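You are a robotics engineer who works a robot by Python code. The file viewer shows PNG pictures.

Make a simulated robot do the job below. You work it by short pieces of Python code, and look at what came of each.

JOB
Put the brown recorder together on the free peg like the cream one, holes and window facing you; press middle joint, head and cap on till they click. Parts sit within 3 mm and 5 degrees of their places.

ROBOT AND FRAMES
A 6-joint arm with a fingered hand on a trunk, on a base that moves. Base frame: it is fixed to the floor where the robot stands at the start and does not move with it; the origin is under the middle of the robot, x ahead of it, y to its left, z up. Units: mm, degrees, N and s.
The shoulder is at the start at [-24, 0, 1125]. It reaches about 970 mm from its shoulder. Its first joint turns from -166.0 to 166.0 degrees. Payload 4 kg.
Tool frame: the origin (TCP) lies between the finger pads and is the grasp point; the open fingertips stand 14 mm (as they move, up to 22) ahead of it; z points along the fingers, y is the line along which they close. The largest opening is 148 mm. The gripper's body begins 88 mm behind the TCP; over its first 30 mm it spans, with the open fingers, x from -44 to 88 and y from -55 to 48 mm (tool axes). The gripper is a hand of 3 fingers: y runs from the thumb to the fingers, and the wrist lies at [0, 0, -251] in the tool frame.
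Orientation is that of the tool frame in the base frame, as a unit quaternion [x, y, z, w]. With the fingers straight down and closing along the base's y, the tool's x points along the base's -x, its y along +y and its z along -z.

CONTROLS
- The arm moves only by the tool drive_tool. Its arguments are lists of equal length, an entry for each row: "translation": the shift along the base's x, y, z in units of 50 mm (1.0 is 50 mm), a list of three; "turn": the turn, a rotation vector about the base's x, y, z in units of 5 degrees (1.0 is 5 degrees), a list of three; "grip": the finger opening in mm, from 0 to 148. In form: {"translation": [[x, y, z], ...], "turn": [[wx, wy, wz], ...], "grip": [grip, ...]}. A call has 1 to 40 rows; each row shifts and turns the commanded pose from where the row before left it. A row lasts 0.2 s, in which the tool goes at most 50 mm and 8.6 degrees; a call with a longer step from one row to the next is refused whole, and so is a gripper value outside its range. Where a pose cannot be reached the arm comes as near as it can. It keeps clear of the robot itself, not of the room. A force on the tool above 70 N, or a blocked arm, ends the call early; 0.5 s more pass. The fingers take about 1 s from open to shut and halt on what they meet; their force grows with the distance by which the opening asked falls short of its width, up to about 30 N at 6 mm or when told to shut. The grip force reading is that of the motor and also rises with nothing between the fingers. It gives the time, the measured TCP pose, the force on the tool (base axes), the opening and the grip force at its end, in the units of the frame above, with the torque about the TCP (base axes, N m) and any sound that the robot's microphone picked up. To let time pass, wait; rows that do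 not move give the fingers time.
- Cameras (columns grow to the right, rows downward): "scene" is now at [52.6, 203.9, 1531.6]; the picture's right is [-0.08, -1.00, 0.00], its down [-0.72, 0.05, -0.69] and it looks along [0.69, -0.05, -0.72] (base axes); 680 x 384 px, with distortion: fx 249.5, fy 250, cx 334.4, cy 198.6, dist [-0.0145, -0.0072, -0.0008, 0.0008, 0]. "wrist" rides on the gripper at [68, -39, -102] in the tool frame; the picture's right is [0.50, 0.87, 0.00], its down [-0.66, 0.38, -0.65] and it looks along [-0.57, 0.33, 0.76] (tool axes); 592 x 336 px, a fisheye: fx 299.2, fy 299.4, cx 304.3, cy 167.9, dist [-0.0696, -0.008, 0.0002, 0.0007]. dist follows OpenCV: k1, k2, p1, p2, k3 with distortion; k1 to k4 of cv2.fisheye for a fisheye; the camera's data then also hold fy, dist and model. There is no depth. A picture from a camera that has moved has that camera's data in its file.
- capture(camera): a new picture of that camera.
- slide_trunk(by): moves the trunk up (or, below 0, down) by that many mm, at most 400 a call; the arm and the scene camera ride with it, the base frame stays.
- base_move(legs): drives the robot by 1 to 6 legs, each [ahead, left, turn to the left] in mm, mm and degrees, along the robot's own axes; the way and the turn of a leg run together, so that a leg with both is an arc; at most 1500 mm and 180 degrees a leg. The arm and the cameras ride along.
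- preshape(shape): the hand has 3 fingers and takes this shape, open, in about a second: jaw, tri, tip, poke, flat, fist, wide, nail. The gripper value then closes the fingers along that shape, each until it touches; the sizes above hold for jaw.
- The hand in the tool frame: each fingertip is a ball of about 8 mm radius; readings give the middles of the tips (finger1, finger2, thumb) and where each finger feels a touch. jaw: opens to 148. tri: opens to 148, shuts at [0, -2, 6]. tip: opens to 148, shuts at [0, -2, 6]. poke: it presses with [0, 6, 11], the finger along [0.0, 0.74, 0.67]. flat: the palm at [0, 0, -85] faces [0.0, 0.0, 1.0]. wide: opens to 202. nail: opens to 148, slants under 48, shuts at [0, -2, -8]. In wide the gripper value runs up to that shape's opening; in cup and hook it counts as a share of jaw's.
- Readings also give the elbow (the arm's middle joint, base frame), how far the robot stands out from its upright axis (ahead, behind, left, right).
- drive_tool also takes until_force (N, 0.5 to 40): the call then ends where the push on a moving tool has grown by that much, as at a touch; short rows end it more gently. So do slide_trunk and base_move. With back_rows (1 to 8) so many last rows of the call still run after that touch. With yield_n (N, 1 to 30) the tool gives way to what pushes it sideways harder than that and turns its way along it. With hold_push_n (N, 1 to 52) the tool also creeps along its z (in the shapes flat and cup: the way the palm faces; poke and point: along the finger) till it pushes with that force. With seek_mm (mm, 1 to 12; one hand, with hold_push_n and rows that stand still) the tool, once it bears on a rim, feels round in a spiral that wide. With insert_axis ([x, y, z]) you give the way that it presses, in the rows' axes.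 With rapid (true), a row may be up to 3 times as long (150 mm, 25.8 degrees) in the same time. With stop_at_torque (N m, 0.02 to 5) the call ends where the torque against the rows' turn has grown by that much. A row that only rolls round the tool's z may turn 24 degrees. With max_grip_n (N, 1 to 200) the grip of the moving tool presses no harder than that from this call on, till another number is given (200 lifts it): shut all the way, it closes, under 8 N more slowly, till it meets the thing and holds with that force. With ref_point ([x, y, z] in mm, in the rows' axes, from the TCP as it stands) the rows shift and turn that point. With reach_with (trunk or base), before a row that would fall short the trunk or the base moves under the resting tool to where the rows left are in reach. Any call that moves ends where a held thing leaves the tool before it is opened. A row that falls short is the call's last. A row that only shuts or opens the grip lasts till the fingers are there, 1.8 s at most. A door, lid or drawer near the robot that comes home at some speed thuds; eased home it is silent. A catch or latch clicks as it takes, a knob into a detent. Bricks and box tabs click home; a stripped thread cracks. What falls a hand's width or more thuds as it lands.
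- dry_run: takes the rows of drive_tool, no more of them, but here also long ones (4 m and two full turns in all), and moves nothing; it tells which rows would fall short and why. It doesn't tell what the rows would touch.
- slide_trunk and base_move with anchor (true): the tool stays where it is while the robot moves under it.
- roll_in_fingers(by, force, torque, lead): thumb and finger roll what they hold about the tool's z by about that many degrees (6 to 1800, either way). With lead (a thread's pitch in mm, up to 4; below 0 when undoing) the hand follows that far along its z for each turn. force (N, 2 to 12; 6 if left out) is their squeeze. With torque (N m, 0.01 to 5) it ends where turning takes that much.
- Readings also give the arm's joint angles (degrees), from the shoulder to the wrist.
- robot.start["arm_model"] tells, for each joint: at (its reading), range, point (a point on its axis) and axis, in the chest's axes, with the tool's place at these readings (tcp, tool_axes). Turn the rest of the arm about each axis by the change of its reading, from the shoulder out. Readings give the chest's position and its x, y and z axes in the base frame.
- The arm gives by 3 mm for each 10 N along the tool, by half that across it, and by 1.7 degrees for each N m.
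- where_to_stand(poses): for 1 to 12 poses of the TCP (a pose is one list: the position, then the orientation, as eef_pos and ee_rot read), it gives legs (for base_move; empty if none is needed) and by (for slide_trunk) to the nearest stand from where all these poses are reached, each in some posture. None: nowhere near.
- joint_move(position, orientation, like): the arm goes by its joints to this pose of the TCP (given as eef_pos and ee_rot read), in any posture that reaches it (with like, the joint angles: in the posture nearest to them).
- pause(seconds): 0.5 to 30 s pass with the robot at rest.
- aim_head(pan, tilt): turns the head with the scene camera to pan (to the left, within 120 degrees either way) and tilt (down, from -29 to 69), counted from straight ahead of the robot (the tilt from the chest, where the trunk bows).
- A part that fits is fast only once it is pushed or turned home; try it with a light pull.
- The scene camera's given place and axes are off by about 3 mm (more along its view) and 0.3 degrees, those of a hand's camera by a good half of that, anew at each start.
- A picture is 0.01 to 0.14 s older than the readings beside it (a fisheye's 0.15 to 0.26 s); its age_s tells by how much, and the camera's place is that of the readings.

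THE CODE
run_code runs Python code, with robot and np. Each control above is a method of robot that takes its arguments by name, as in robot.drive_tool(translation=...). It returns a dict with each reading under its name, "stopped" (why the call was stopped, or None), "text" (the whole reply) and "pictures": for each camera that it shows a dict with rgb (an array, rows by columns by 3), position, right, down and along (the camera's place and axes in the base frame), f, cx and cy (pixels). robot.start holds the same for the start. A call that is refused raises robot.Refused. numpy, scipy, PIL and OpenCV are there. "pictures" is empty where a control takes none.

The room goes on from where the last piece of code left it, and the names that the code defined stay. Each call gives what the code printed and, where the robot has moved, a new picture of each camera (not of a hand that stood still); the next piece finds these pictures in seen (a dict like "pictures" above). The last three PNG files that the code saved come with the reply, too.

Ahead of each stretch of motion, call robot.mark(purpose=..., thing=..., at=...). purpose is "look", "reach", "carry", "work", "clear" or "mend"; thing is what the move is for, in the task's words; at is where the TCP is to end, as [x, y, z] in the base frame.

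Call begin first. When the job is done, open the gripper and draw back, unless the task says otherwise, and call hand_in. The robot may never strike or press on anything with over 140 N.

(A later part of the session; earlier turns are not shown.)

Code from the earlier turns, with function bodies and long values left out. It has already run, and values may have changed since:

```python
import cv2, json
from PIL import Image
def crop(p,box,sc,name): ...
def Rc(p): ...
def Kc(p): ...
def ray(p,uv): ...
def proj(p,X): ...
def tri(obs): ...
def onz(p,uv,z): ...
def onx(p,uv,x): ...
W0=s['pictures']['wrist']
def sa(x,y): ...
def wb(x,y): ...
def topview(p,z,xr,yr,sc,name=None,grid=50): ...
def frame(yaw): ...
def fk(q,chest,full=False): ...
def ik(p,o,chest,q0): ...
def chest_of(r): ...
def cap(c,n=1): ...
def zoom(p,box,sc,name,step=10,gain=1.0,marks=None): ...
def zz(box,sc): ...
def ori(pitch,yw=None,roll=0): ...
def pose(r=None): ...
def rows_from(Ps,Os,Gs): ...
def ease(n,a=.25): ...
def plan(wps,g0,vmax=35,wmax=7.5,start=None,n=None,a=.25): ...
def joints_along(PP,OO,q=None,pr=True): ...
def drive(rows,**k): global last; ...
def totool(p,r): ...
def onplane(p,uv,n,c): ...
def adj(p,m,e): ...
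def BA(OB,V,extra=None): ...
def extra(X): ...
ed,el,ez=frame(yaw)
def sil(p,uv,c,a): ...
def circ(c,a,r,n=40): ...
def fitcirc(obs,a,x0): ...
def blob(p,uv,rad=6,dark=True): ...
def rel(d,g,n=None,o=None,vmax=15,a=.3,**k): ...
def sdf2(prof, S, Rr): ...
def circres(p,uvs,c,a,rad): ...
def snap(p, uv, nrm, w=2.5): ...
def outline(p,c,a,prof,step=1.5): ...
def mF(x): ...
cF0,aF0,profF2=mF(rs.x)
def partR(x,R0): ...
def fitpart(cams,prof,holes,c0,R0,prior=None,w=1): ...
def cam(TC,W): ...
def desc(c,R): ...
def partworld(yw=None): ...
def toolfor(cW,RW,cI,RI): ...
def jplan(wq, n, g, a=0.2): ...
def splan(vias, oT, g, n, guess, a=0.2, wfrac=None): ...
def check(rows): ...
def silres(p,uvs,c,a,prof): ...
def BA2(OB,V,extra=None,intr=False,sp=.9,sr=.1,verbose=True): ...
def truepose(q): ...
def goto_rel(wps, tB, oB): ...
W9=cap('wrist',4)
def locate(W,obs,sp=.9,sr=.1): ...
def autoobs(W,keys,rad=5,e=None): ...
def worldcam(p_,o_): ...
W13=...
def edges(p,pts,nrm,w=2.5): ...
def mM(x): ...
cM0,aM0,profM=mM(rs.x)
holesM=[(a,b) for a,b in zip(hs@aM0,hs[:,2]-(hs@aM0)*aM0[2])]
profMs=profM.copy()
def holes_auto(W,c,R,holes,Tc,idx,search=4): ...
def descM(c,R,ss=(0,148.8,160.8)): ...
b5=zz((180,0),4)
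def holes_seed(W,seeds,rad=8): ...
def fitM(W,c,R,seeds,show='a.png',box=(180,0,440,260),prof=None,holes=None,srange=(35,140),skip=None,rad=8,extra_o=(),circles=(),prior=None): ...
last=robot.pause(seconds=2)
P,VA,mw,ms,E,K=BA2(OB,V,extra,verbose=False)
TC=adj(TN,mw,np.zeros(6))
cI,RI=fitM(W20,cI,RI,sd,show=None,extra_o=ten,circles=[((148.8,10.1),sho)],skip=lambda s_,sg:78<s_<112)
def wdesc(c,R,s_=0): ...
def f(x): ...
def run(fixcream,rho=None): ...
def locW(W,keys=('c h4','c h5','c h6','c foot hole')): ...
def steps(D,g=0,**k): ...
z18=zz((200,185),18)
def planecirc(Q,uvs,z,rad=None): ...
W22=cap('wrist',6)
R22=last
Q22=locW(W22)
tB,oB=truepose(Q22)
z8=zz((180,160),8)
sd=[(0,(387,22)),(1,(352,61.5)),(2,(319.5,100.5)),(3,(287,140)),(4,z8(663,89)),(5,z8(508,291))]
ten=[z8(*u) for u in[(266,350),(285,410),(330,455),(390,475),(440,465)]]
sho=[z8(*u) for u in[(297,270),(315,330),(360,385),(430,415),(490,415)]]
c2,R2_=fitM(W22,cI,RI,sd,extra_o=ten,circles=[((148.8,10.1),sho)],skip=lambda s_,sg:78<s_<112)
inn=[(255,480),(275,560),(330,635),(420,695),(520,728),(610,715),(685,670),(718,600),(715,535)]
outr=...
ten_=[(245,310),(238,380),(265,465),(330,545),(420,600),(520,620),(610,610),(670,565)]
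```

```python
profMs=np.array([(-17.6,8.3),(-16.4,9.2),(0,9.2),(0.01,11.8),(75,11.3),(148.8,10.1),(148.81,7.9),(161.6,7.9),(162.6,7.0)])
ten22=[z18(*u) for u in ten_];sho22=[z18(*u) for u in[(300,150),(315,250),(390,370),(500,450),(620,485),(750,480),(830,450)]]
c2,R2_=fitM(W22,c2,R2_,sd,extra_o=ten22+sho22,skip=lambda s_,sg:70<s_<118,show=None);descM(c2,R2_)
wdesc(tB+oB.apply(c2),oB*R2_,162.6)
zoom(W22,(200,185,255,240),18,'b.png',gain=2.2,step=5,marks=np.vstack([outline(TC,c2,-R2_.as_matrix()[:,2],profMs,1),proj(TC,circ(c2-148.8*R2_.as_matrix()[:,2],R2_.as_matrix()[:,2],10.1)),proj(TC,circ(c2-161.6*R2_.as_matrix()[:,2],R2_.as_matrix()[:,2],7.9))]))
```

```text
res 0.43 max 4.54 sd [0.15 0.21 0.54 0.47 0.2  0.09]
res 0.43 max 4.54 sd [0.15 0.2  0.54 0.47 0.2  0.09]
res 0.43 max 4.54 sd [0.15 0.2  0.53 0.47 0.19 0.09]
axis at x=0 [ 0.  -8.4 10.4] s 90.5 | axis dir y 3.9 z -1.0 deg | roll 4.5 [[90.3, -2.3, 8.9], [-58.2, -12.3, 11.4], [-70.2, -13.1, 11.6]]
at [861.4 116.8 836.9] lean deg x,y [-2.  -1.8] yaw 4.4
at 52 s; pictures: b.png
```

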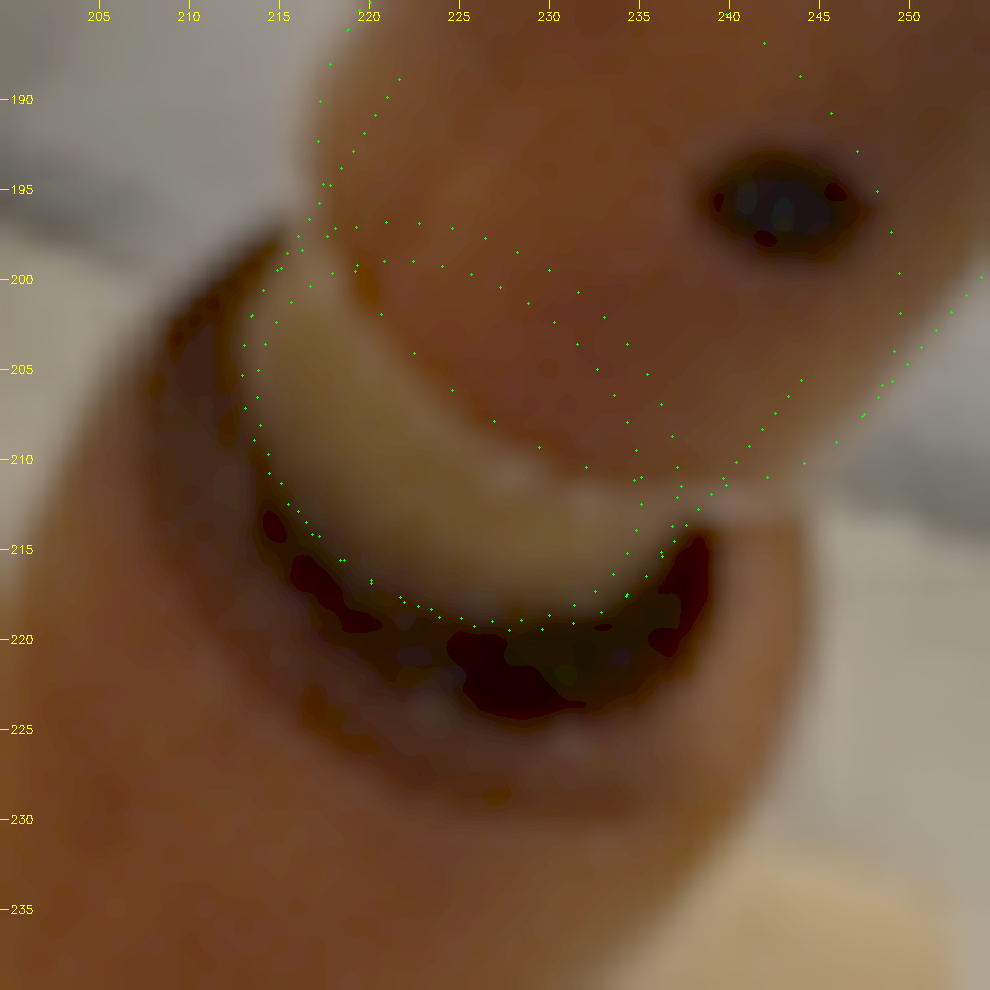

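```python
c2,R2_=fitM(W22,c2,R2_,sd,extra_o=ten22,circles=[((148.8,10.3),sho22)],skip=lambda s_,sg:70<s_<118,show=None);descM(c2,R2_);wdesc(tB+oB.apply(c2),oB*R2_,162.6)
cI,RI=c2,R2_
p1,o1=toolfor(np.array([859.3,115.1,836.9+4+162.6]),partworld(11.0),cI,RI)
t,o=pose()
wp=goto_rel([(tB+[0,0,4.5],oB,0),(p1,o1,0)],tB,oB)
PP,OO,GG=plan(wp,0,vmax=3,wmax=2.5,n=6);print(p1-tB,joints_along(PP,OO)[-1])
robot.mark(purpose="mend",thing="middle joint",at=p1.round(1).tolist())
drive(rows_from(PP,OO,GG))
W23=cap('wrist',8);R23=last;Q23=locW(W23);tB,oB=truepose(Q23);wdesc(tB+oB.apply(cI),oB*RI,162.6)
zoom(W23,(200,185,255,240),18,'b.png',gain=2.2,step=5,marks=np.vstack([outline(TC,cI,-RI.as_matrix()[:,2],profMs,1),proj(Q23,circ(np.array([859.6,115.05,836.3]),ez,12.4)),proj(Q23,circ(np.array([859.6,115.05,836.3]),ez,8.45))]))
```

```text
res 0.2 max 0.53 sd [0.16 0.21 0.56 0.45 0.21 0.09]
res 0.2 max 0.53 sd [0.16 0.21 0.55 0.46 0.21 0.09]
res 0.2 max 0.53 sd [0.16 0.21 0.56 0.45 0.21 0.09]
axis at x=0 [ 0.  -8.4 10.5] s 90.4 | axis dir y 3.9 z -0.7 deg | roll 4.8 [[90.2, -2.2, 9.3], [-58.3, -12.4, 11.2], [-70.2, -13.3, 11.4]]
at [861.2 116.9 836.8] lean deg x,y [-1.8 -1.8] yaw 4.7
max joint step [1.369 0.467 0.535 3.383 0.669 0.76 ] end [-12.082  54.949 123.319   5.627 -94.869  85.099   0.   ] maxerr 4.109126122052661e-12
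[ 1.35  -0.583  4.76 ] [-12.082  54.949 123.319   5.627 -94.869  85.099   0.   ]
{'stopped': None, 'eef_pos': [850.1, 104.8, 913.0], 'ee_rot': [0.71, 0.063, 0.701, -0.016], 'wrist_force': [0.4, 0.4, -0.3], 'torque': [0.01, 0.0, 0.02], 'gripper_width': 20.7, 'gripper_force': 5.3, 'fingertips': [[3.0, 8.5, 5.1], [-12.7, 8.0, 2.9], [-0.4, -24.2, 5.8]], 'joint angles': [-12.0, 55.0, 0.0, 123.3, 5.4, -95.0, 85.3]}
['touch: [[3.2, 2.1, 5.6], [-10.4, 2.3, 6.2], [-0.6, -19.0, 7.6]]', "joints allow a turn about the tool's z of: [80.0, -250.0]"]
e [ 1.232  0.415 -0.058 -0.073 -0.075 -0.01 ] res [0.5 0.1 0.3 0.6]
at [859.8 115.  841.3] lean deg x,y [ 0.  -0.2] yaw 11.1
at 53 s; pictures: scene, wrist, b.png
```

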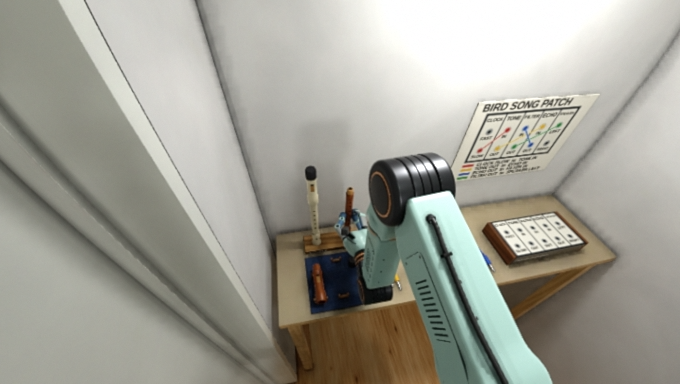

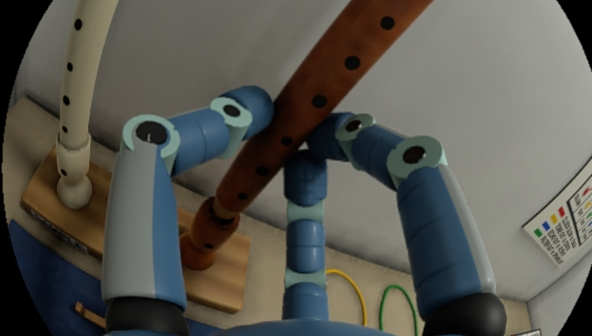

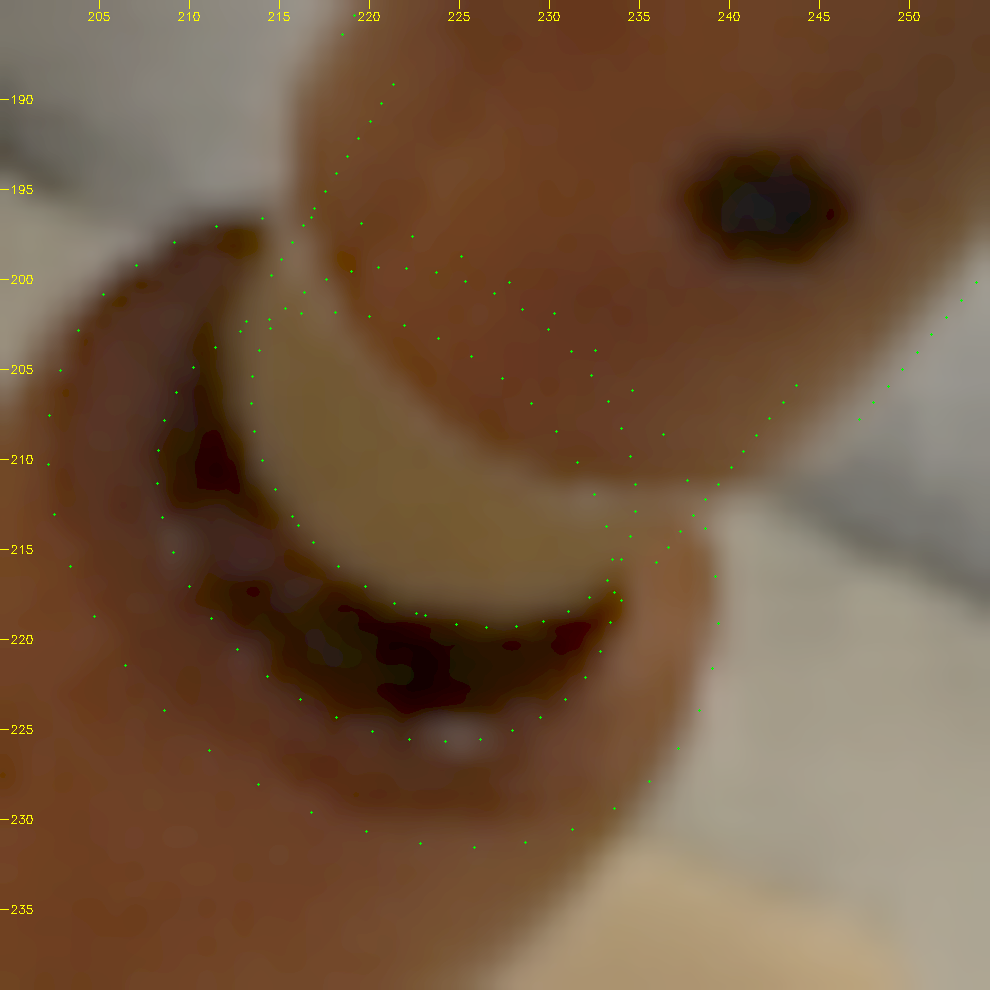

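```python
inn=[(185,380),(163,470),(180,555),(230,635),(310,695),(410,725),(510,718),(585,675),(620,610)]
outr=[(230,212),(150,240),(80,310),(45,420),(60,540),(130,670),(240,770),(370,820),(520,822),(640,770),(705,670),(718,570)]
ten_=[(232,330),(228,400),(255,480),(320,550),(410,600),(500,620),(590,600)]
print('inner',planecirc(Q23,[z18(*u) for u in inn],836.3),'outer',planecirc(Q23,[z18(*u) for u in outr],836.3))
for z in(841,841.8,842.5): print(z,planecirc(Q23,[z18(*u) for u in ten_],z),planecirc(Q23,[z18(*u) for u in ten_],z,7.9))
sd=[(0,(387.5,23)),(1,(352,62)),(2,(319,101)),(3,(286,140.5)),(4,(262,171)),(5,z18(765,207))]
ten23=[z18(*u) for u in ten_];sho23=[z18(*u) for u in[(295,150),(310,260),(380,370),(490,450),(610,487),(730,485),(810,455)]]
c2,R2_=fitM(W23,cI,RI,sd,extra_o=ten23,circles=[((148.8,10.3),sho23)],skip=lambda s_,sg:70<s_<118,show=None);descM(c2,R2_);wdesc(tB+oB.apply(c2),oB*R2_,162.6)
```

```text
inner (array([860.04, 115.02,   8.48]), np.float64(0.21)) outer (array([859.98, 115.34,  12.42]), np.float64(0.28))
841 (array([861.  , 115.33,   7.85]), np.float64(0.18)) (array([861.05, 115.32,   8.  ]), np.float64(0.18))
841.8 (array([860.32, 115.45,   7.81]), np.float64(0.18)) (array([860.44, 115.43,   8.  ]), np.float64(0.19))
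842.5 (array([859.74, 115.56,   7.77]), np.float64(0.17)) (array([859.9 , 115.52,   8.  ]), np.float64(0.19))
res 0.22 max 0.85 sd [0.16 0.22 0.59 0.48 0.22 0.09]
res 0.22 max 0.84 sd [0.16 0.21 0.57 0.47 0.21 0.09]
res 0.22 max 0.85 sd [0.16 0.22 0.58 0.48 0.22 0.09]
axis at x=0 [ 0.  -8.5 10.3] s 90.2 | axis dir y 4.3 z -0.9 deg | roll 4.7 [[89.9, -1.7, 8.9], [-58.5, -12.9, 11.3], [-70.4, -13.8, 11.5]]
at [859.8 115.5 841. ] lean deg x,y [-0.1 -0.6] yaw 11.0
at 53 s; pictures: none, as the robot has not moved
```

```python
cI,RI=c2,R2_
robot.mark(purpose="work",thing="middle joint",at=[850,104.5,894])
steps([[0,0,0],[-.3,-.2,-2.5],[-.4,-.3,-4.5],[-.4,-.3,-6.5],[-.4,-.3,-9],[-.4,-.3,-12],[-.4,-.3,-15],[-.4,-.3,-18],[-.4,-.3,-20]],until_force=2.2)
W24=cap('wrist',8);R24=last;Q24=locW(W24);tB,oB=truepose(Q24);wdesc(tB+oB.apply(cI),oB*RI,162.6)
zoom(W24,(190,170,270,260),11,'b.png',gain=2.2,step=5,marks=np.vstack([outline(TC,cI,-RI.as_matrix()[:,2],profMs,1)]))
```

```text
{'stopped': "stopped in row 6: the force on the tool changed by as much as was asked; the commanded pose now lies on the row's line, as far along as the tool got", 'eef_pos': [850.7, 103.8, 906.2], 'ee_rot': [0.71, 0.062, 0.701, -0.016], 'wrist_force': [-0.3, 0.0, 0.1], 'torque': [-0.04, 0.01, 0.01], 'gripper_width': 20.7, 'gripper_force': 5.0, 'fingertips': [[3.0, 8.5, 5.1], [-12.7, 8.0, 2.9], [-0.4, -24.2, 5.8]], 'joint angles': [-12.0, 56.3, 0.0, 122.5, 5.4, -95.4, 85.3]}
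['touch: [[2.2, 2.1, 7.1], [-10.8, 1.4, 5.0], [0.1, -19.0, 8.3]]', "joints allow a turn about the tool's z of: [80.0, -250.0]", "stopped in row 6: the force on the tool changed by as much as was asked; the commanded pose now lies on the row's line, as far along as the tool got"]
e [ 0.382  0.641 -0.132 -0.06  -0.051  0.008] res [0.4 0.1 0.2 0.6]
at [860.1 115.7 833.2] lean deg x,y [-0.1 -0.5] yaw 11.0
at 55 s; pictures: scene, wrist, b.png
```

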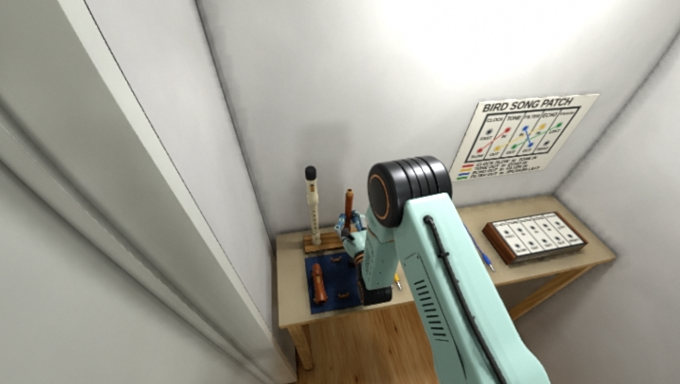

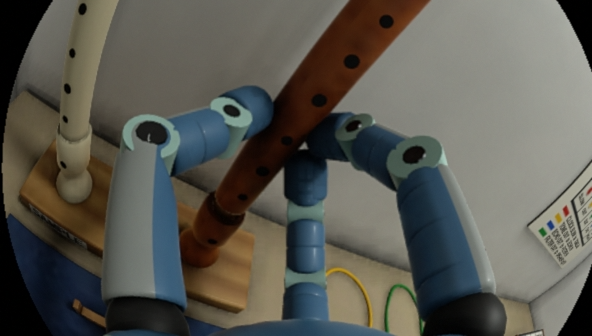

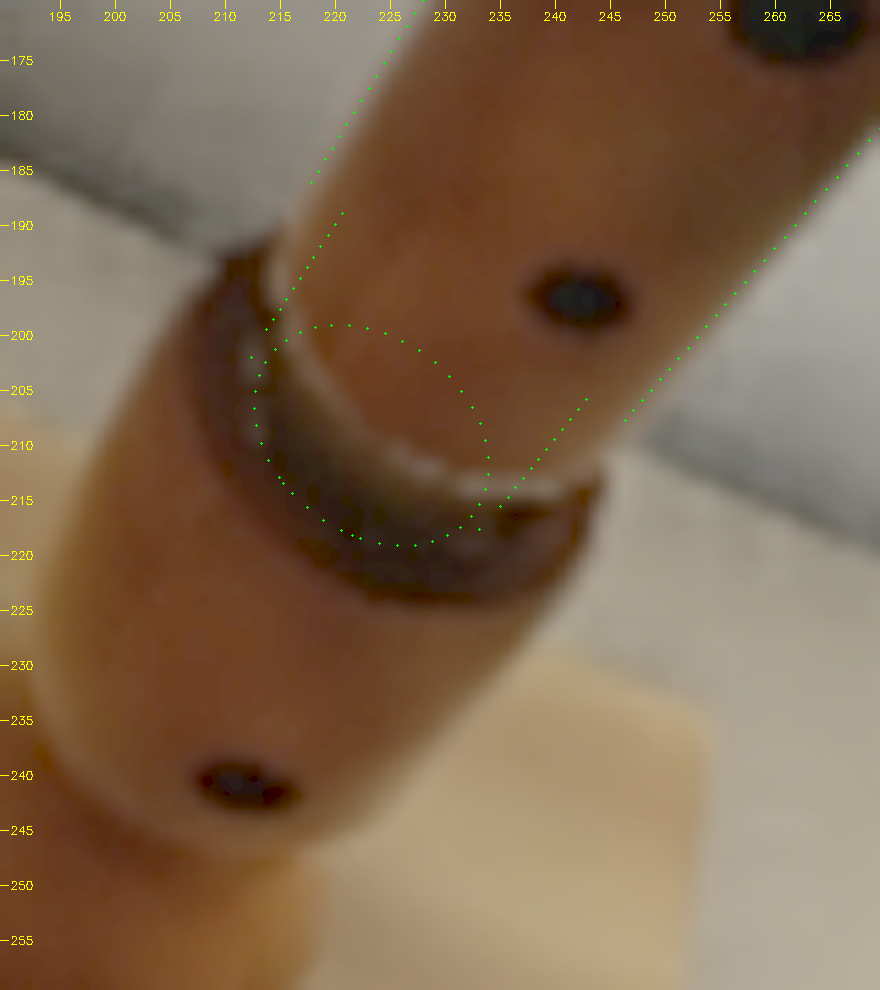

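```python
steps([[0,0,0],[0,0,-2],[0,0,-4],[0,0,-6],[0,0,-8],[0,0,-10],[0,0,-12],[0,0,-13.5]],until_force=4.5)
W25=cap('wrist',8);R25=last;Q25=locW(W25);tB,oB=truepose(Q25);wdesc(tB+oB.apply(cI),oB*RI,162.6)
zoom(W25,(190,170,270,260),11,'b.png',gain=2.2,step=5,marks=np.vstack([outline(TC,cI,-RI.as_matrix()[:,2],profMs,1)]))
```

```text
{'stopped': "stopped in row 4: the force on the tool changed by as much as was asked; the commanded pose now lies on the row's line, as far along as the tool got", 'eef_pos': [848.9, 104.5, 902.5], 'ee_rot': [0.71, 0.063, 0.701, -0.016], 'wrist_force': [0.4, -0.2, -0.9], 'torque': [-0.01, 0.02, -0.01], 'gripper_width': 20.7, 'gripper_force': 5.3, 'fingertips': [[3.0, 8.5, 5.1], [-12.7, 8.0, 2.9], [-0.4, -24.2, 5.8]], 'joint angles': [-12.0, 56.6, 0.0, 122.5, 5.5, -95.8, 85.4]}
['touch: [[3.5, 1.8, 6.4], [-11.3, 2.2, 5.7], [-0.7, -19.0, 7.7]]', "joints allow a turn about the tool's z of: [80.0, -250.0]", "stopped in row 4: the force on the tool changed by as much as was asked; the commanded pose now lies on the row's line, as far along as the tool got"]
e [ 0.324  0.647  0.386 -0.063 -0.052  0.008] res [0.5 0.1 0.2 0.6]
at [858.9 116.  831.1] lean deg x,y [-0.1 -0.6] yaw 11.1
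at 56 s; pictures: scene, wrist, b.png
```

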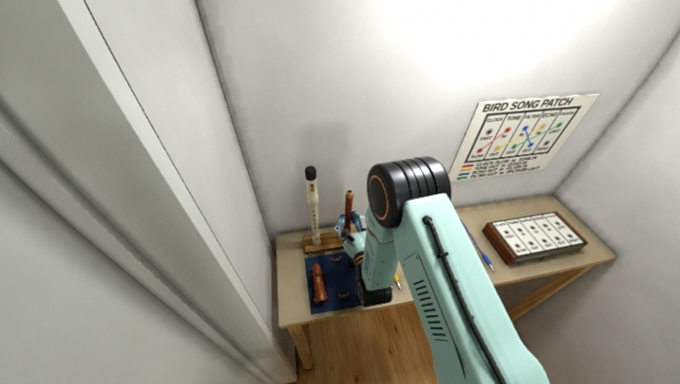

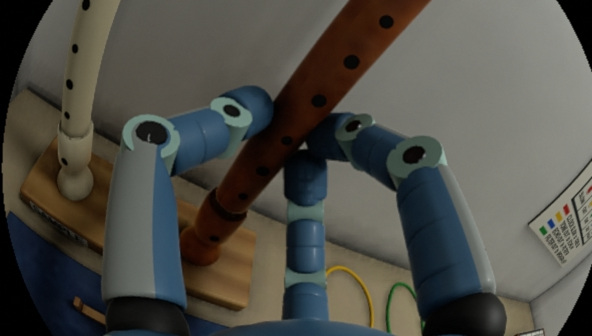

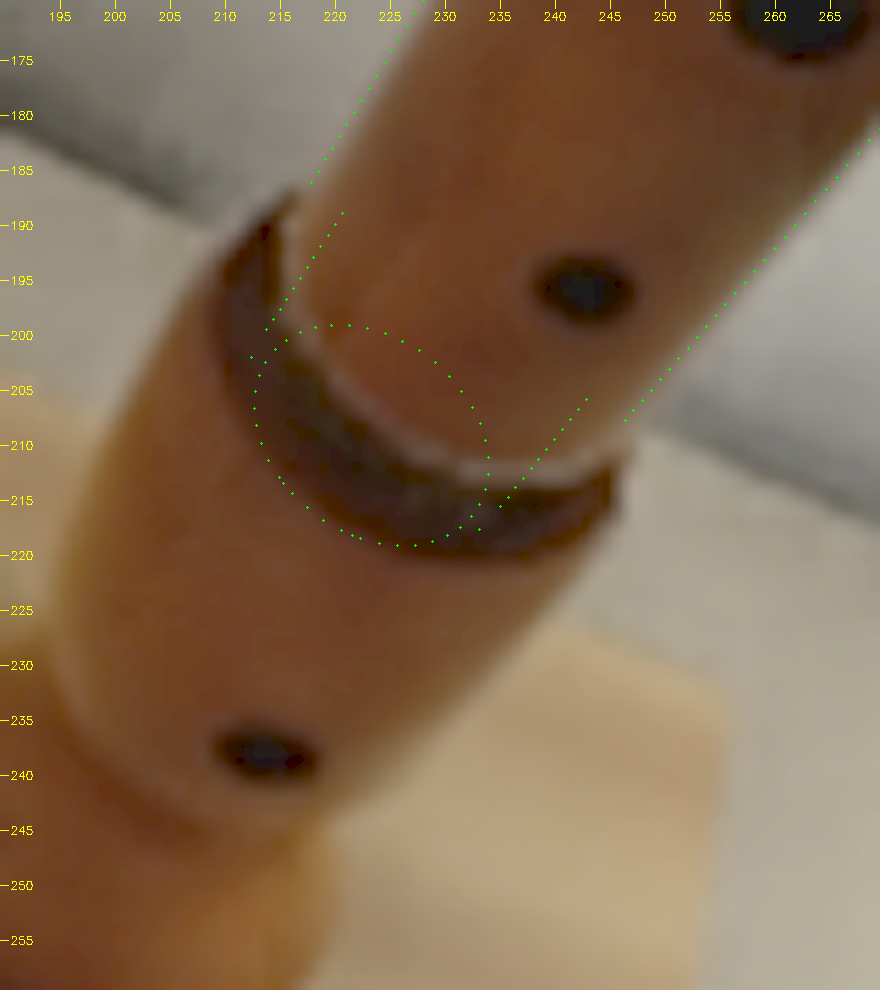

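```python
steps([[0,0,0]]*5,max_grip_n=12)
W26=cap('wrist',6);R26=last
def quickM(W,c,R,**k):
    M=R.as_matrix();sd=[]
    for i in range(6):
        u=proj(TC,c-M[:,2]*holesM[i][0]+M[:,0]*holesM[i][1]);x,y=int(round(u[0])),int(round(u[1]));s_=5
        im=W['rgb'].astype(np.float32);g=cv2.GaussianBlur(im[...,0]-im[...,2]+.3*im[...,0],(0,0),2.2)[y-s_:y+s_+1,x-s_:x+s_+1];j,k_=np.unravel_index(g.argmin(),g.shape);sd.append((i,(x-s_+k_,y-s_+j)))
    return fitM(W,c,R,sd,skip=lambda s_,sg:70<s_<118,srange=(30,146),rad=9,**k)
c2,R2_=quickM(W26,cI,RI);descM(c2,R2_)
Q26=locW(W26);tB,oB=truepose(Q26);wdesc(tB+oB.apply(c2),oB*R2_,162.6)
```

```text
{'stopped': None, 'eef_pos': [848.9, 104.5, 902.6], 'ee_rot': [0.71, 0.063, 0.701, -0.015], 'wrist_force': [-0.4, -0.2, 0.0], 'torque': [-0.02, 0.0, -0.01], 'gripper_width': 19.7, 'gripper_force': 12.0, 'fingertips': [[1.3, 7.5, 3.5], [-11.2, 7.7, 2.9], [-1.0, -22.7, 5.9]], 'joint angles': [-12.0, 56.6, 0.0, 122.5, 5.5, -95.8, 85.3]}
['mean force: [0.16, 0.12, -0.43]', 'touch: [[0.2, 3.6, 5.5], -, [0.1, -18.3, 8.0]]', "joints allow a turn about the tool's z of: [80.0, -250.0]"]
res 0.12 max 0.26 sd [0.19 0.25 0.7  0.46 0.3  0.11]
res 0.12 max 0.26 sd [0.19 0.25 0.7  0.46 0.3  0.12]
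res 0.13 max 0.27 sd [0.19 0.25 0.7  0.46 0.3  0.12]
axis at x=0 [ 0.  -8.  10.1] s 89.7 | axis dir y 4.7 z -0.9 deg | roll 1.5 [[89.4, -0.6, 8.7], [-58.9, -12.9, 11.0], [-70.9, -13.9, 11.2]]
e [ 0.195  0.626  0.44  -0.061 -0.051  0.012] res [0.5 0.1 0.2 0.6]
at [858.7 115.8 830.7] lean deg x,y [-0.1 -0.9] yaw 7.9
at 57 s; pictures: scene, wrist, a.png
```

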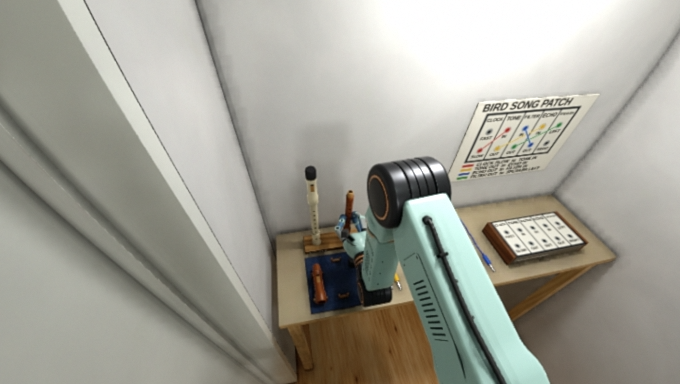

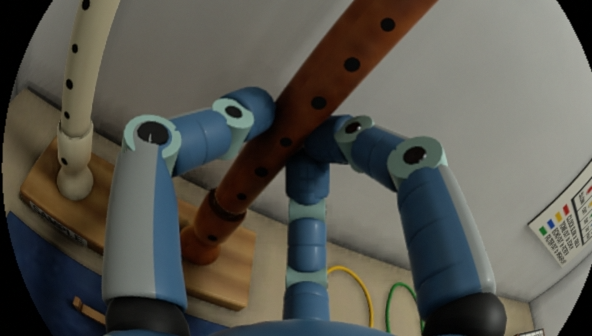

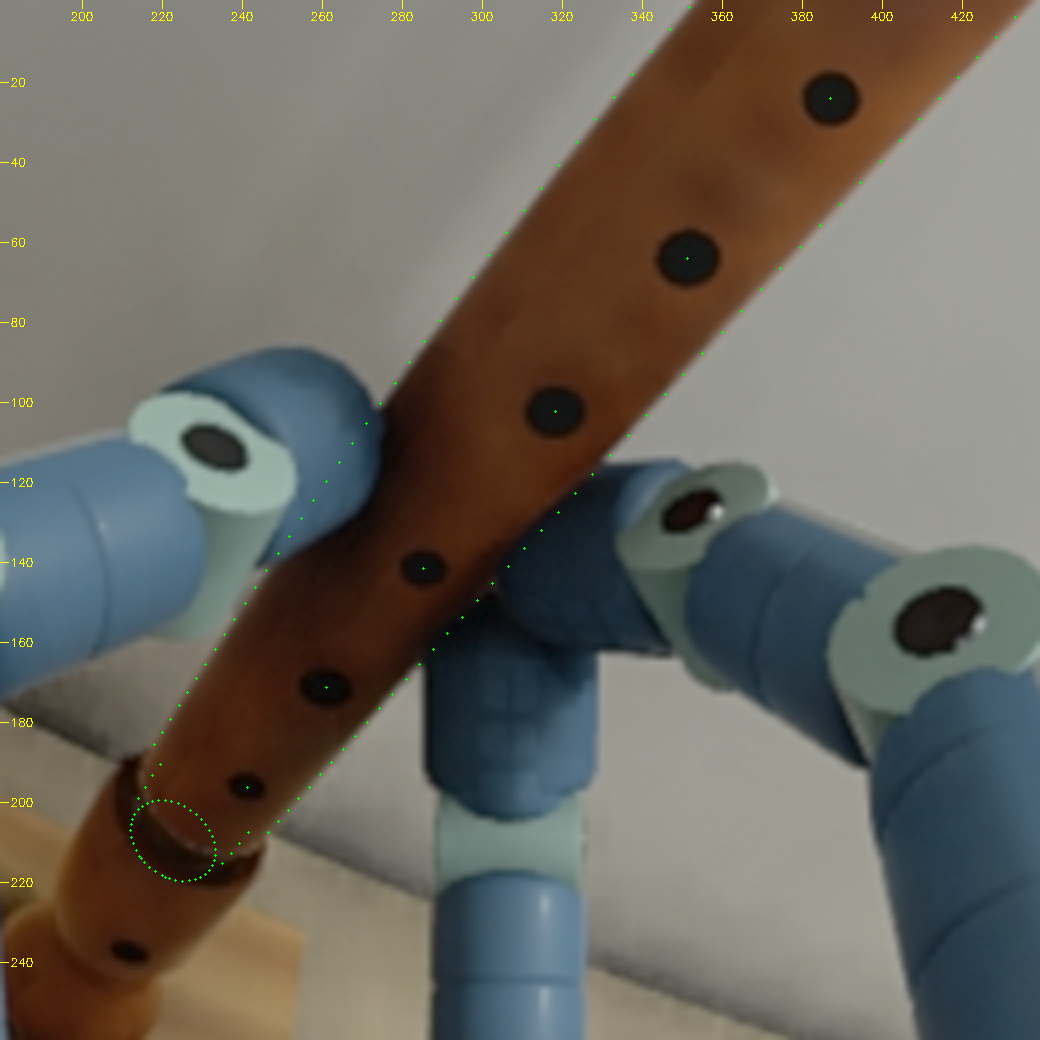

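```python
A=[zoom(W,(185,180,255,275),6,None,gain=2,step=10) for W in(W24,W25,W26)];Image.fromarray(np.hstack(A)).save('a.png')
def footyaw(Q,uv,c=(859.7,115.1),rho=13.7,z=836.3-20.7):
    d=ray(Q,uv);o=Q['position'];w=o[:2]-c;A=d[:2]@d[:2];B=w@d[:2];t=(-B-np.sqrt(B*B-A*(w@w-rho**2)))/A;X=o+t*d
    return np.degrees(np.arctan2(-(X[1]-c[1]),-(X[0]-c[0]))).round(1),X[2].round(1)
for W,Q,u in((W23,Q23,(208,245)),(W24,Q24,(211.7,241)),(W25,Q25,(213.7,238)),(W26,Q26,(212,237.4))):
    b=blob(W,blob(W,u,6),6);print(np.round(b,2),footyaw(Q,b),[np.round(x[1],1).tolist() for x in autoobs(W,['c h5','c foot hole'])])
```

```text
[208.3  245.45] (np.float64(10.2), np.float64(817.6)) [[65.8, 100.2], [63.4, 172.1]]
[211.62 241.03] (np.float64(9.4), np.float64(816.7)) [[66.9, 88.2], [62.9, 164.4]]
[213.68 238.09] (np.float64(9.0), np.float64(817.0)) [[69.1, 83.9], [64.1, 161.2]]
[211.77 237.49] (np.float64(4.9), np.float64(816.9)) [[68.9, 83.8], [63.9, 161.0]]
at 57 s; pictures: a.png
```

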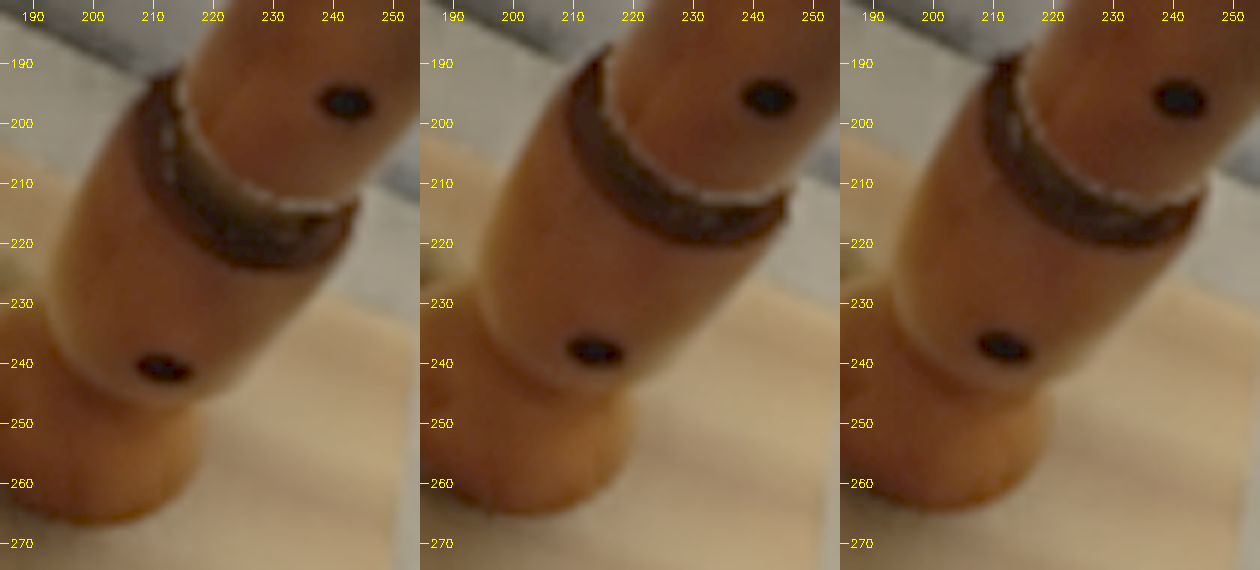

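```python
cI,RI=c2,R2_
steps([[0,0,0],[0,.2,-2],[0,.4,-4],[0,.5,-6],[0,.5,-8],[0,.5,-10],[0,.5,-12],[0,.5,-14]],until_force=13)
W27=cap('wrist',6);R27=last
c2,R2_=quickM(W27,cI,RI);descM(c2,R2_)
Q27=locW(W27);tB,oB=truepose(Q27);wdesc(tB+oB.apply(c2),oB*R2_,162.6)
```

```text
{'stopped': None, 'eef_pos': [847.6, 104.7, 893.7], 'ee_rot': [0.707, 0.06, 0.705, -0.017], 'wrist_force': [-0.2, -0.1, 10.5], 'torque': [0.1, -0.09, 0.0], 'gripper_width': 18.3, 'gripper_force': 12.1, 'fingertips': [[2.2, 8.3, 5.8], [-9.0, 7.8, 1.8], [0.6, -22.1, 6.1]], 'joint angles': [-12.1, 58.6, 0.0, 121.2, 5.6, -96.9, 85.6]}
['touch: [[1.0, 3.3, 7.9], -, [-0.2, -16.9, 7.7]]', "joints allow a turn about the tool's z of: [80.0, -250.0]"]
seed kept 0
seed kept 2
seed kept 3
seed kept 4
res 0.92 max 9.12 sd [0.43 0.4  1.24 1.02 0.52 0.19]
res 0.93 max 9.14 sd [0.43 0.41 1.25 1.02 0.53 0.18]
res 0.93 max 9.14 sd [0.43 0.41 1.25 1.01 0.53 0.18]
axis at x=0 [ 0.  -6.6 15.4] s 89.7 | axis dir y 3.3 z -2.0 deg | roll 3.6 [[89.5, -1.5, 12.3], [-58.9, -10.0, 17.4], [-70.9, -10.7, 17.8]]
e [ 0.982 -0.729  1.259 -0.047 -0.106  0.01 ] res [0.4 0.1 0.2 0.7]
at [865.8 114.5 821.8] lean deg x,y [-1.8  0.1] yaw 10.0
at 59 s; pictures: scene, wrist, a.png
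```

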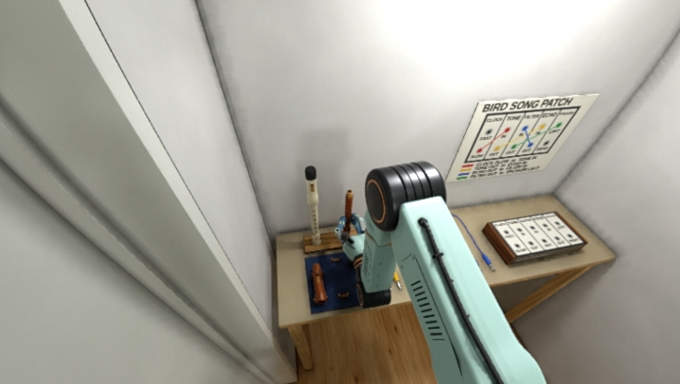

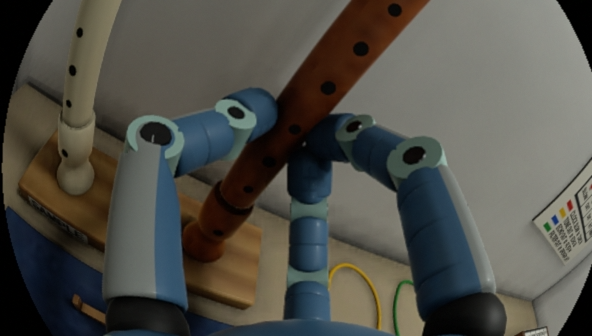

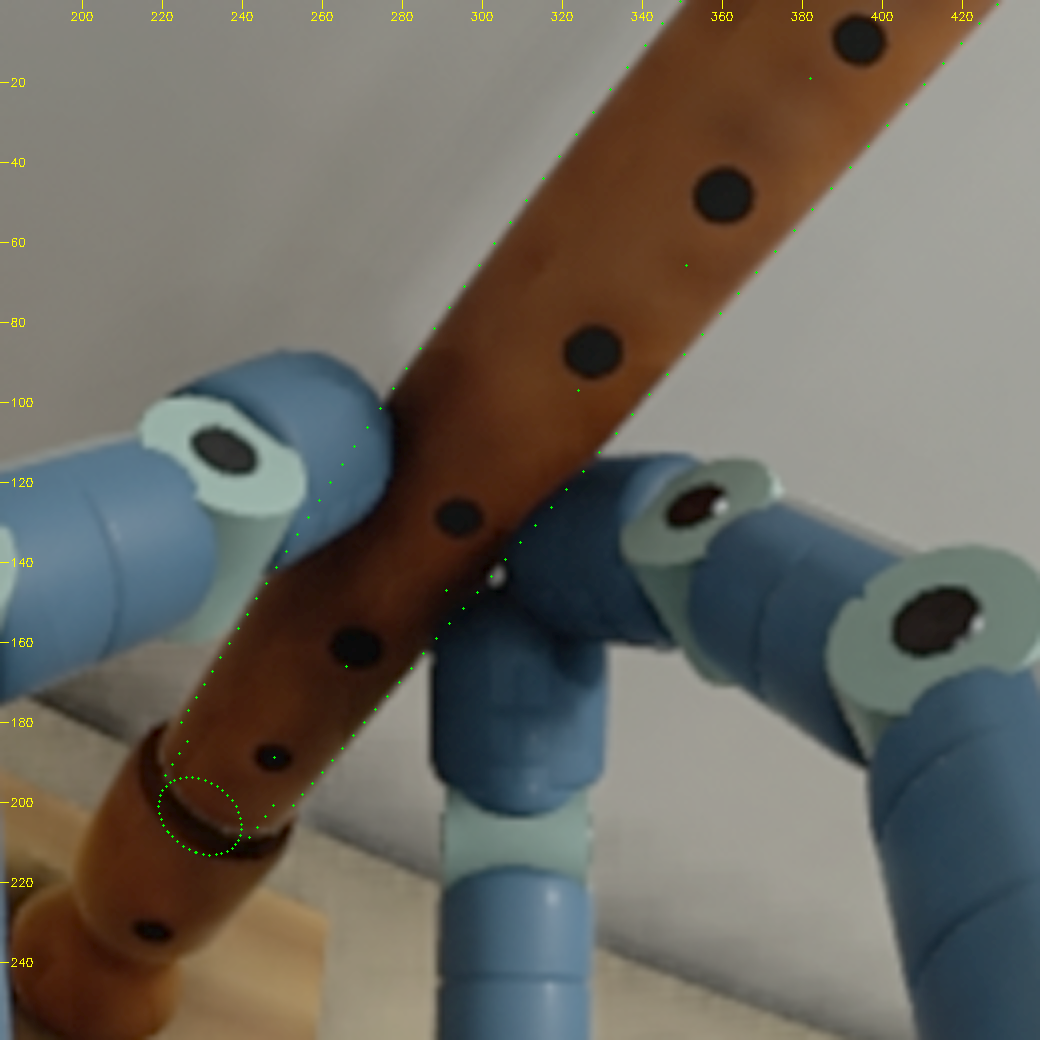

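```python
sd=[(i,b5(*u)) for i,u in enumerate([(859,40),(724,195),(593,352),(459,518),(357,648),(273,757)])]
c2,R2_=fitM(W27,cI,RI,sd,skip=lambda s_,sg:75<s_<122,srange=(30,146),rad=9);descM(c2,R2_)
wdesc(tB+oB.apply(c2),oB*R2_,162.6);print('h6 z',(tB+oB.apply(c2-R2_.as_matrix()[:,2]*holesM[5][0]))[2],'cream h6',P['c h6'][2])
print(footyaw(Q27,blob(W27,b5(152,931),6)))
print(last['text'])
```

```text
res 0.15 max 0.34 sd [0.18 0.25 0.72 0.47 0.33 0.12]
res 0.14 max 0.31 sd [0.17 0.26 0.71 0.47 0.33 0.13]
res 0.14 max 0.32 sd [0.17 0.26 0.72 0.47 0.33 0.13]
axis at x=0 [ 0.  -7.7 12.2] s 95.4 | axis dir y 4.3 z 1.1 deg | roll 1.4 [[95.1, -0.5, 14.0], [-53.2, -11.7, 11.2], [-65.2, -12.6, 11.0]]
at [858.7 116.  827.4] lean deg x,y [ 1.4 -0.6] yaw 7.6
h6 z 856.3884291919543 cream h6 853.371709130223
(np.float64(3.4), np.float64(816.0))
time: 58.9
eef_pos: [847.6, 104.7, 893.7]
ee_rot: [0.707, 0.06, 0.705, -0.017]
wrist_force: [-0.2, -0.1, 10.5]
torque: [0.1, -0.09, 0.0]
gripper_width: 18.3
gripper_force: 12.1
shape: jaw
fingertips: [[2.2, 8.3, 5.8], [-9.0, 7.8, 1.8], [0.6, -22.1, 6.1]]
touch: [[1.0, 3.3, 7.9], -, [-0.2, -16.9, 7.7]]
joint angles: [-12.1, 58.6, 0.0, 121.2, 5.6, -96.9, 85.6]
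elbow: [604.8, 72.5, 1244.4]
joints allow a turn about the tool's z of: [80.0, -250.0]
trunk travel left (down, up): [-275.0, 42.0]
robot x, y, heading: [279.5, -0.7, -0.3]
stands out: [585.0, 278.0, 340.0, 260.0]
chest position: [225.9, -0.3, 1129.5]
chest axes: [[0.9913, -0.0031, -0.1315], [0.0032, 1.0, 0.0001], [0.1315, -0.0005, 0.9913]]
head pan, tilt: [-4.3, 46.0]
at 59 s; pictures: a.png
```

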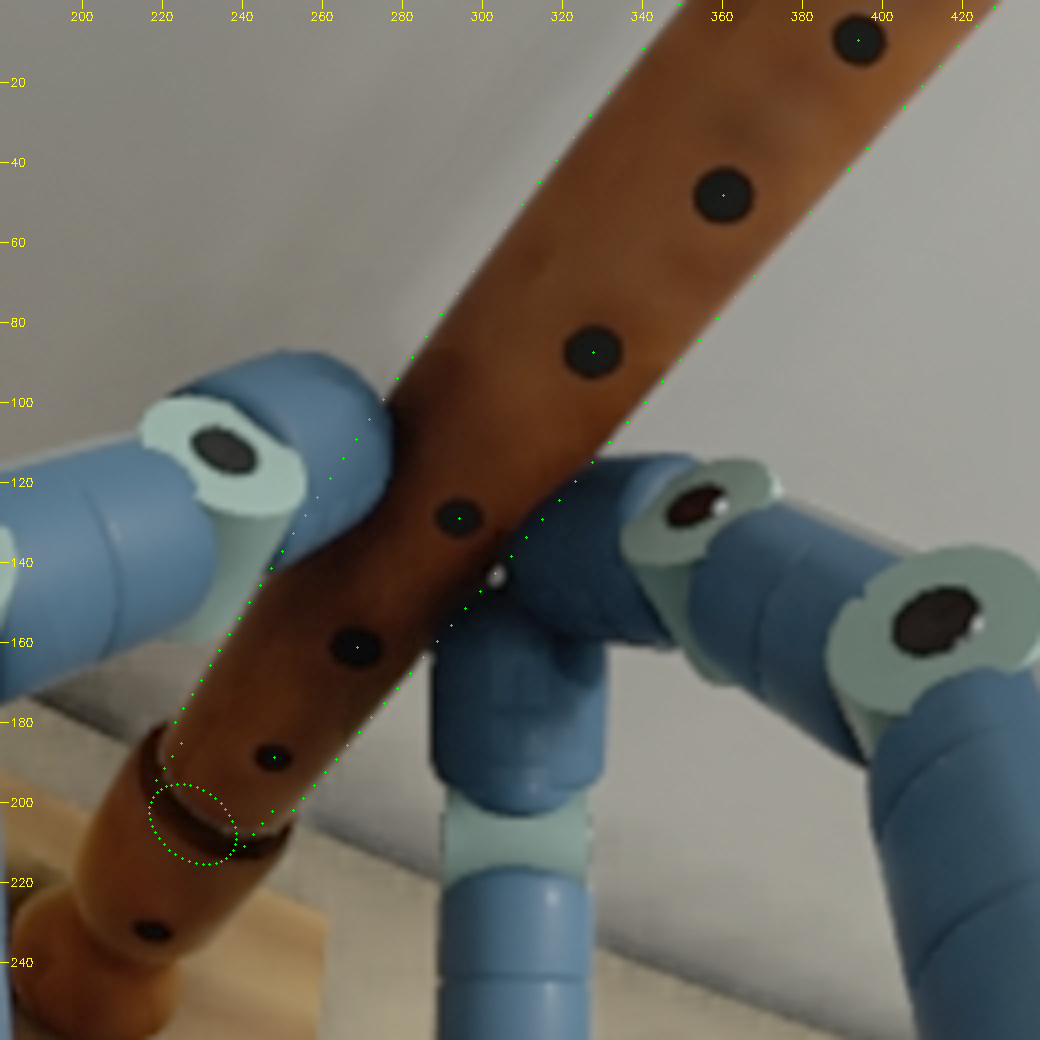

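```python
robot.mark(purpose="clear",thing="middle joint",at=[800,100,905])
steps([[0,0,0],[.3,0,3],[.6,0,5.5],[.6,0,6],[.6,0,6],[.6,0,6]],g=[0,0,18,30,46])
W28=cap('wrist',8);R28=last
zoom(W28,(180,0,440,280),4,'a.png',gain=1.5,step=20)
```

```text
{'stopped': None, 'eef_pos': [849.1, 104.7, 893.6], 'ee_rot': [0.71, 0.062, 0.702, -0.016], 'wrist_force': [0.2, -0.1, -0.1], 'torque': [0.03, 0.0, 0.0], 'gripper_width': 46.1, 'gripper_force': 0.1, 'fingertips': [[25.6, 16.1, 5.1], [-25.7, 15.7, 6.0], [0.3, -31.1, 6.2]], 'joint angles': [-12.0, 58.0, 0.0, 121.4, 5.5, -96.1, 85.4]}
['mean force: [0.11, 0.07, -0.01]', "joints allow a turn about the tool's z of: [80.0, -250.0]"]
at 61 s; pictures: scene, wrist, a.png
```

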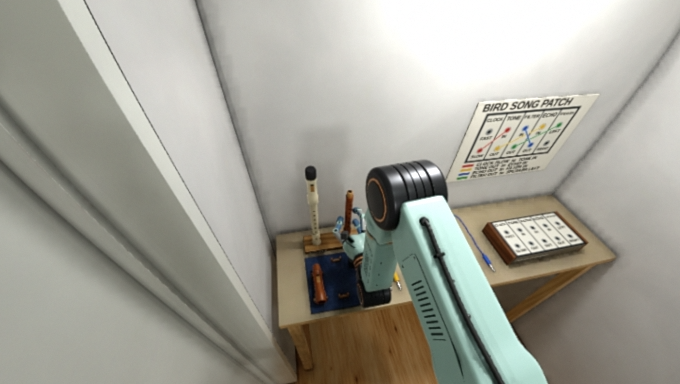

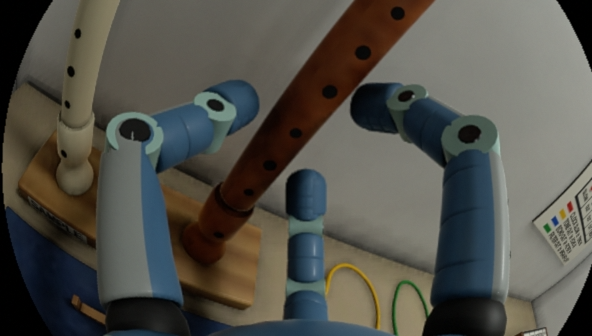

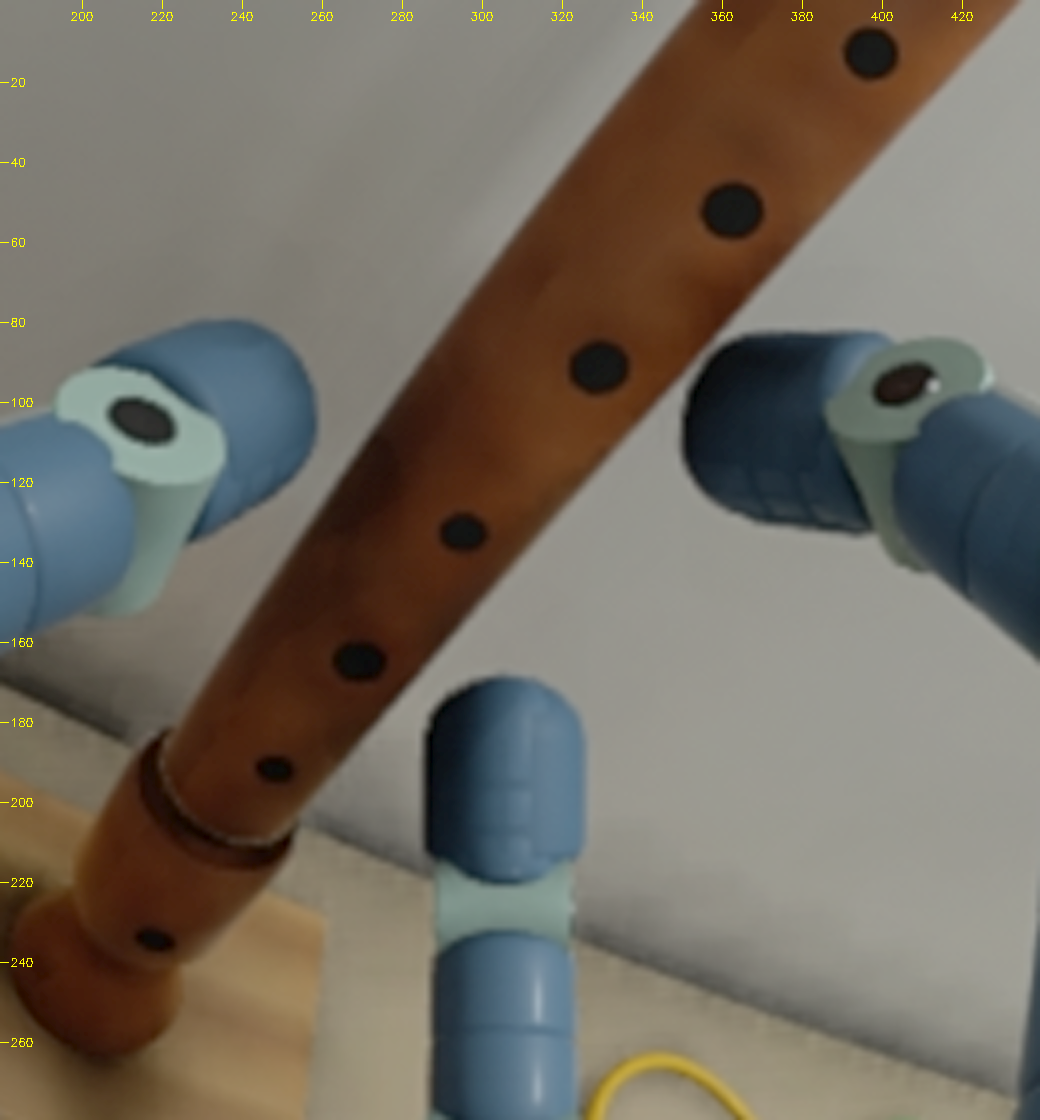

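```python
Q28=locW(W28);tB,oB=truepose(Q28)
sd=[(i,b5(*u)) for i,u in enumerate([(871,53),(733,210),(598,367),(463,533),(359,662),(275,769)])]
c2,R2_=fitM(W28,c2,R2_,sd,srange=(30,146),rad=9,show=None);descM(c2,R2_)
cMw,RMw=tB+oB.apply(c2),oB*R2_
for s_ in(-17.6,148.8): wdesc(cMw,RMw,s_)
print('h6 z',(cMw-RMw.as_matrix()[:,2]*holesM[5][0])[2])
zoom(W28,(175,175,265,272),10,'a.png',gain=1.9,step=5,marks=outline(Q28,np.array([859.7,115.1,836.3]),-ez,profF2,2))
```

```text
e [-0.294  0.394 -0.118 -0.046 -0.05   0.035] res [0.5 0.2 0.2 0.6]
res 0.14 max 0.82 sd [0.17 0.25 0.69 0.41 0.31 0.12]
res 0.14 max 0.86 sd [0.17 0.24 0.68 0.41 0.31 0.12]
res 0.14 max 0.86 sd [0.17 0.24 0.68 0.41 0.31 0.12]
axis at x=0 [ 0.  -7.1 10.6] s 95.0 | axis dir y 4.5 z 0.8 deg | roll 2.6 [[94.7, 0.3, 12.0], [-53.6, -11.3, 9.8], [-65.5, -12.2, 9.6]]
at [ 863.4  113.6 1007.6] lean deg x,y [ 1.7 -0.5] yaw 8.8
at [858.5 115.  841.3] lean deg x,y [ 1.7 -0.5] yaw 8.8
h6 z 856.4224110963393
at 61 s; pictures: a.png
```

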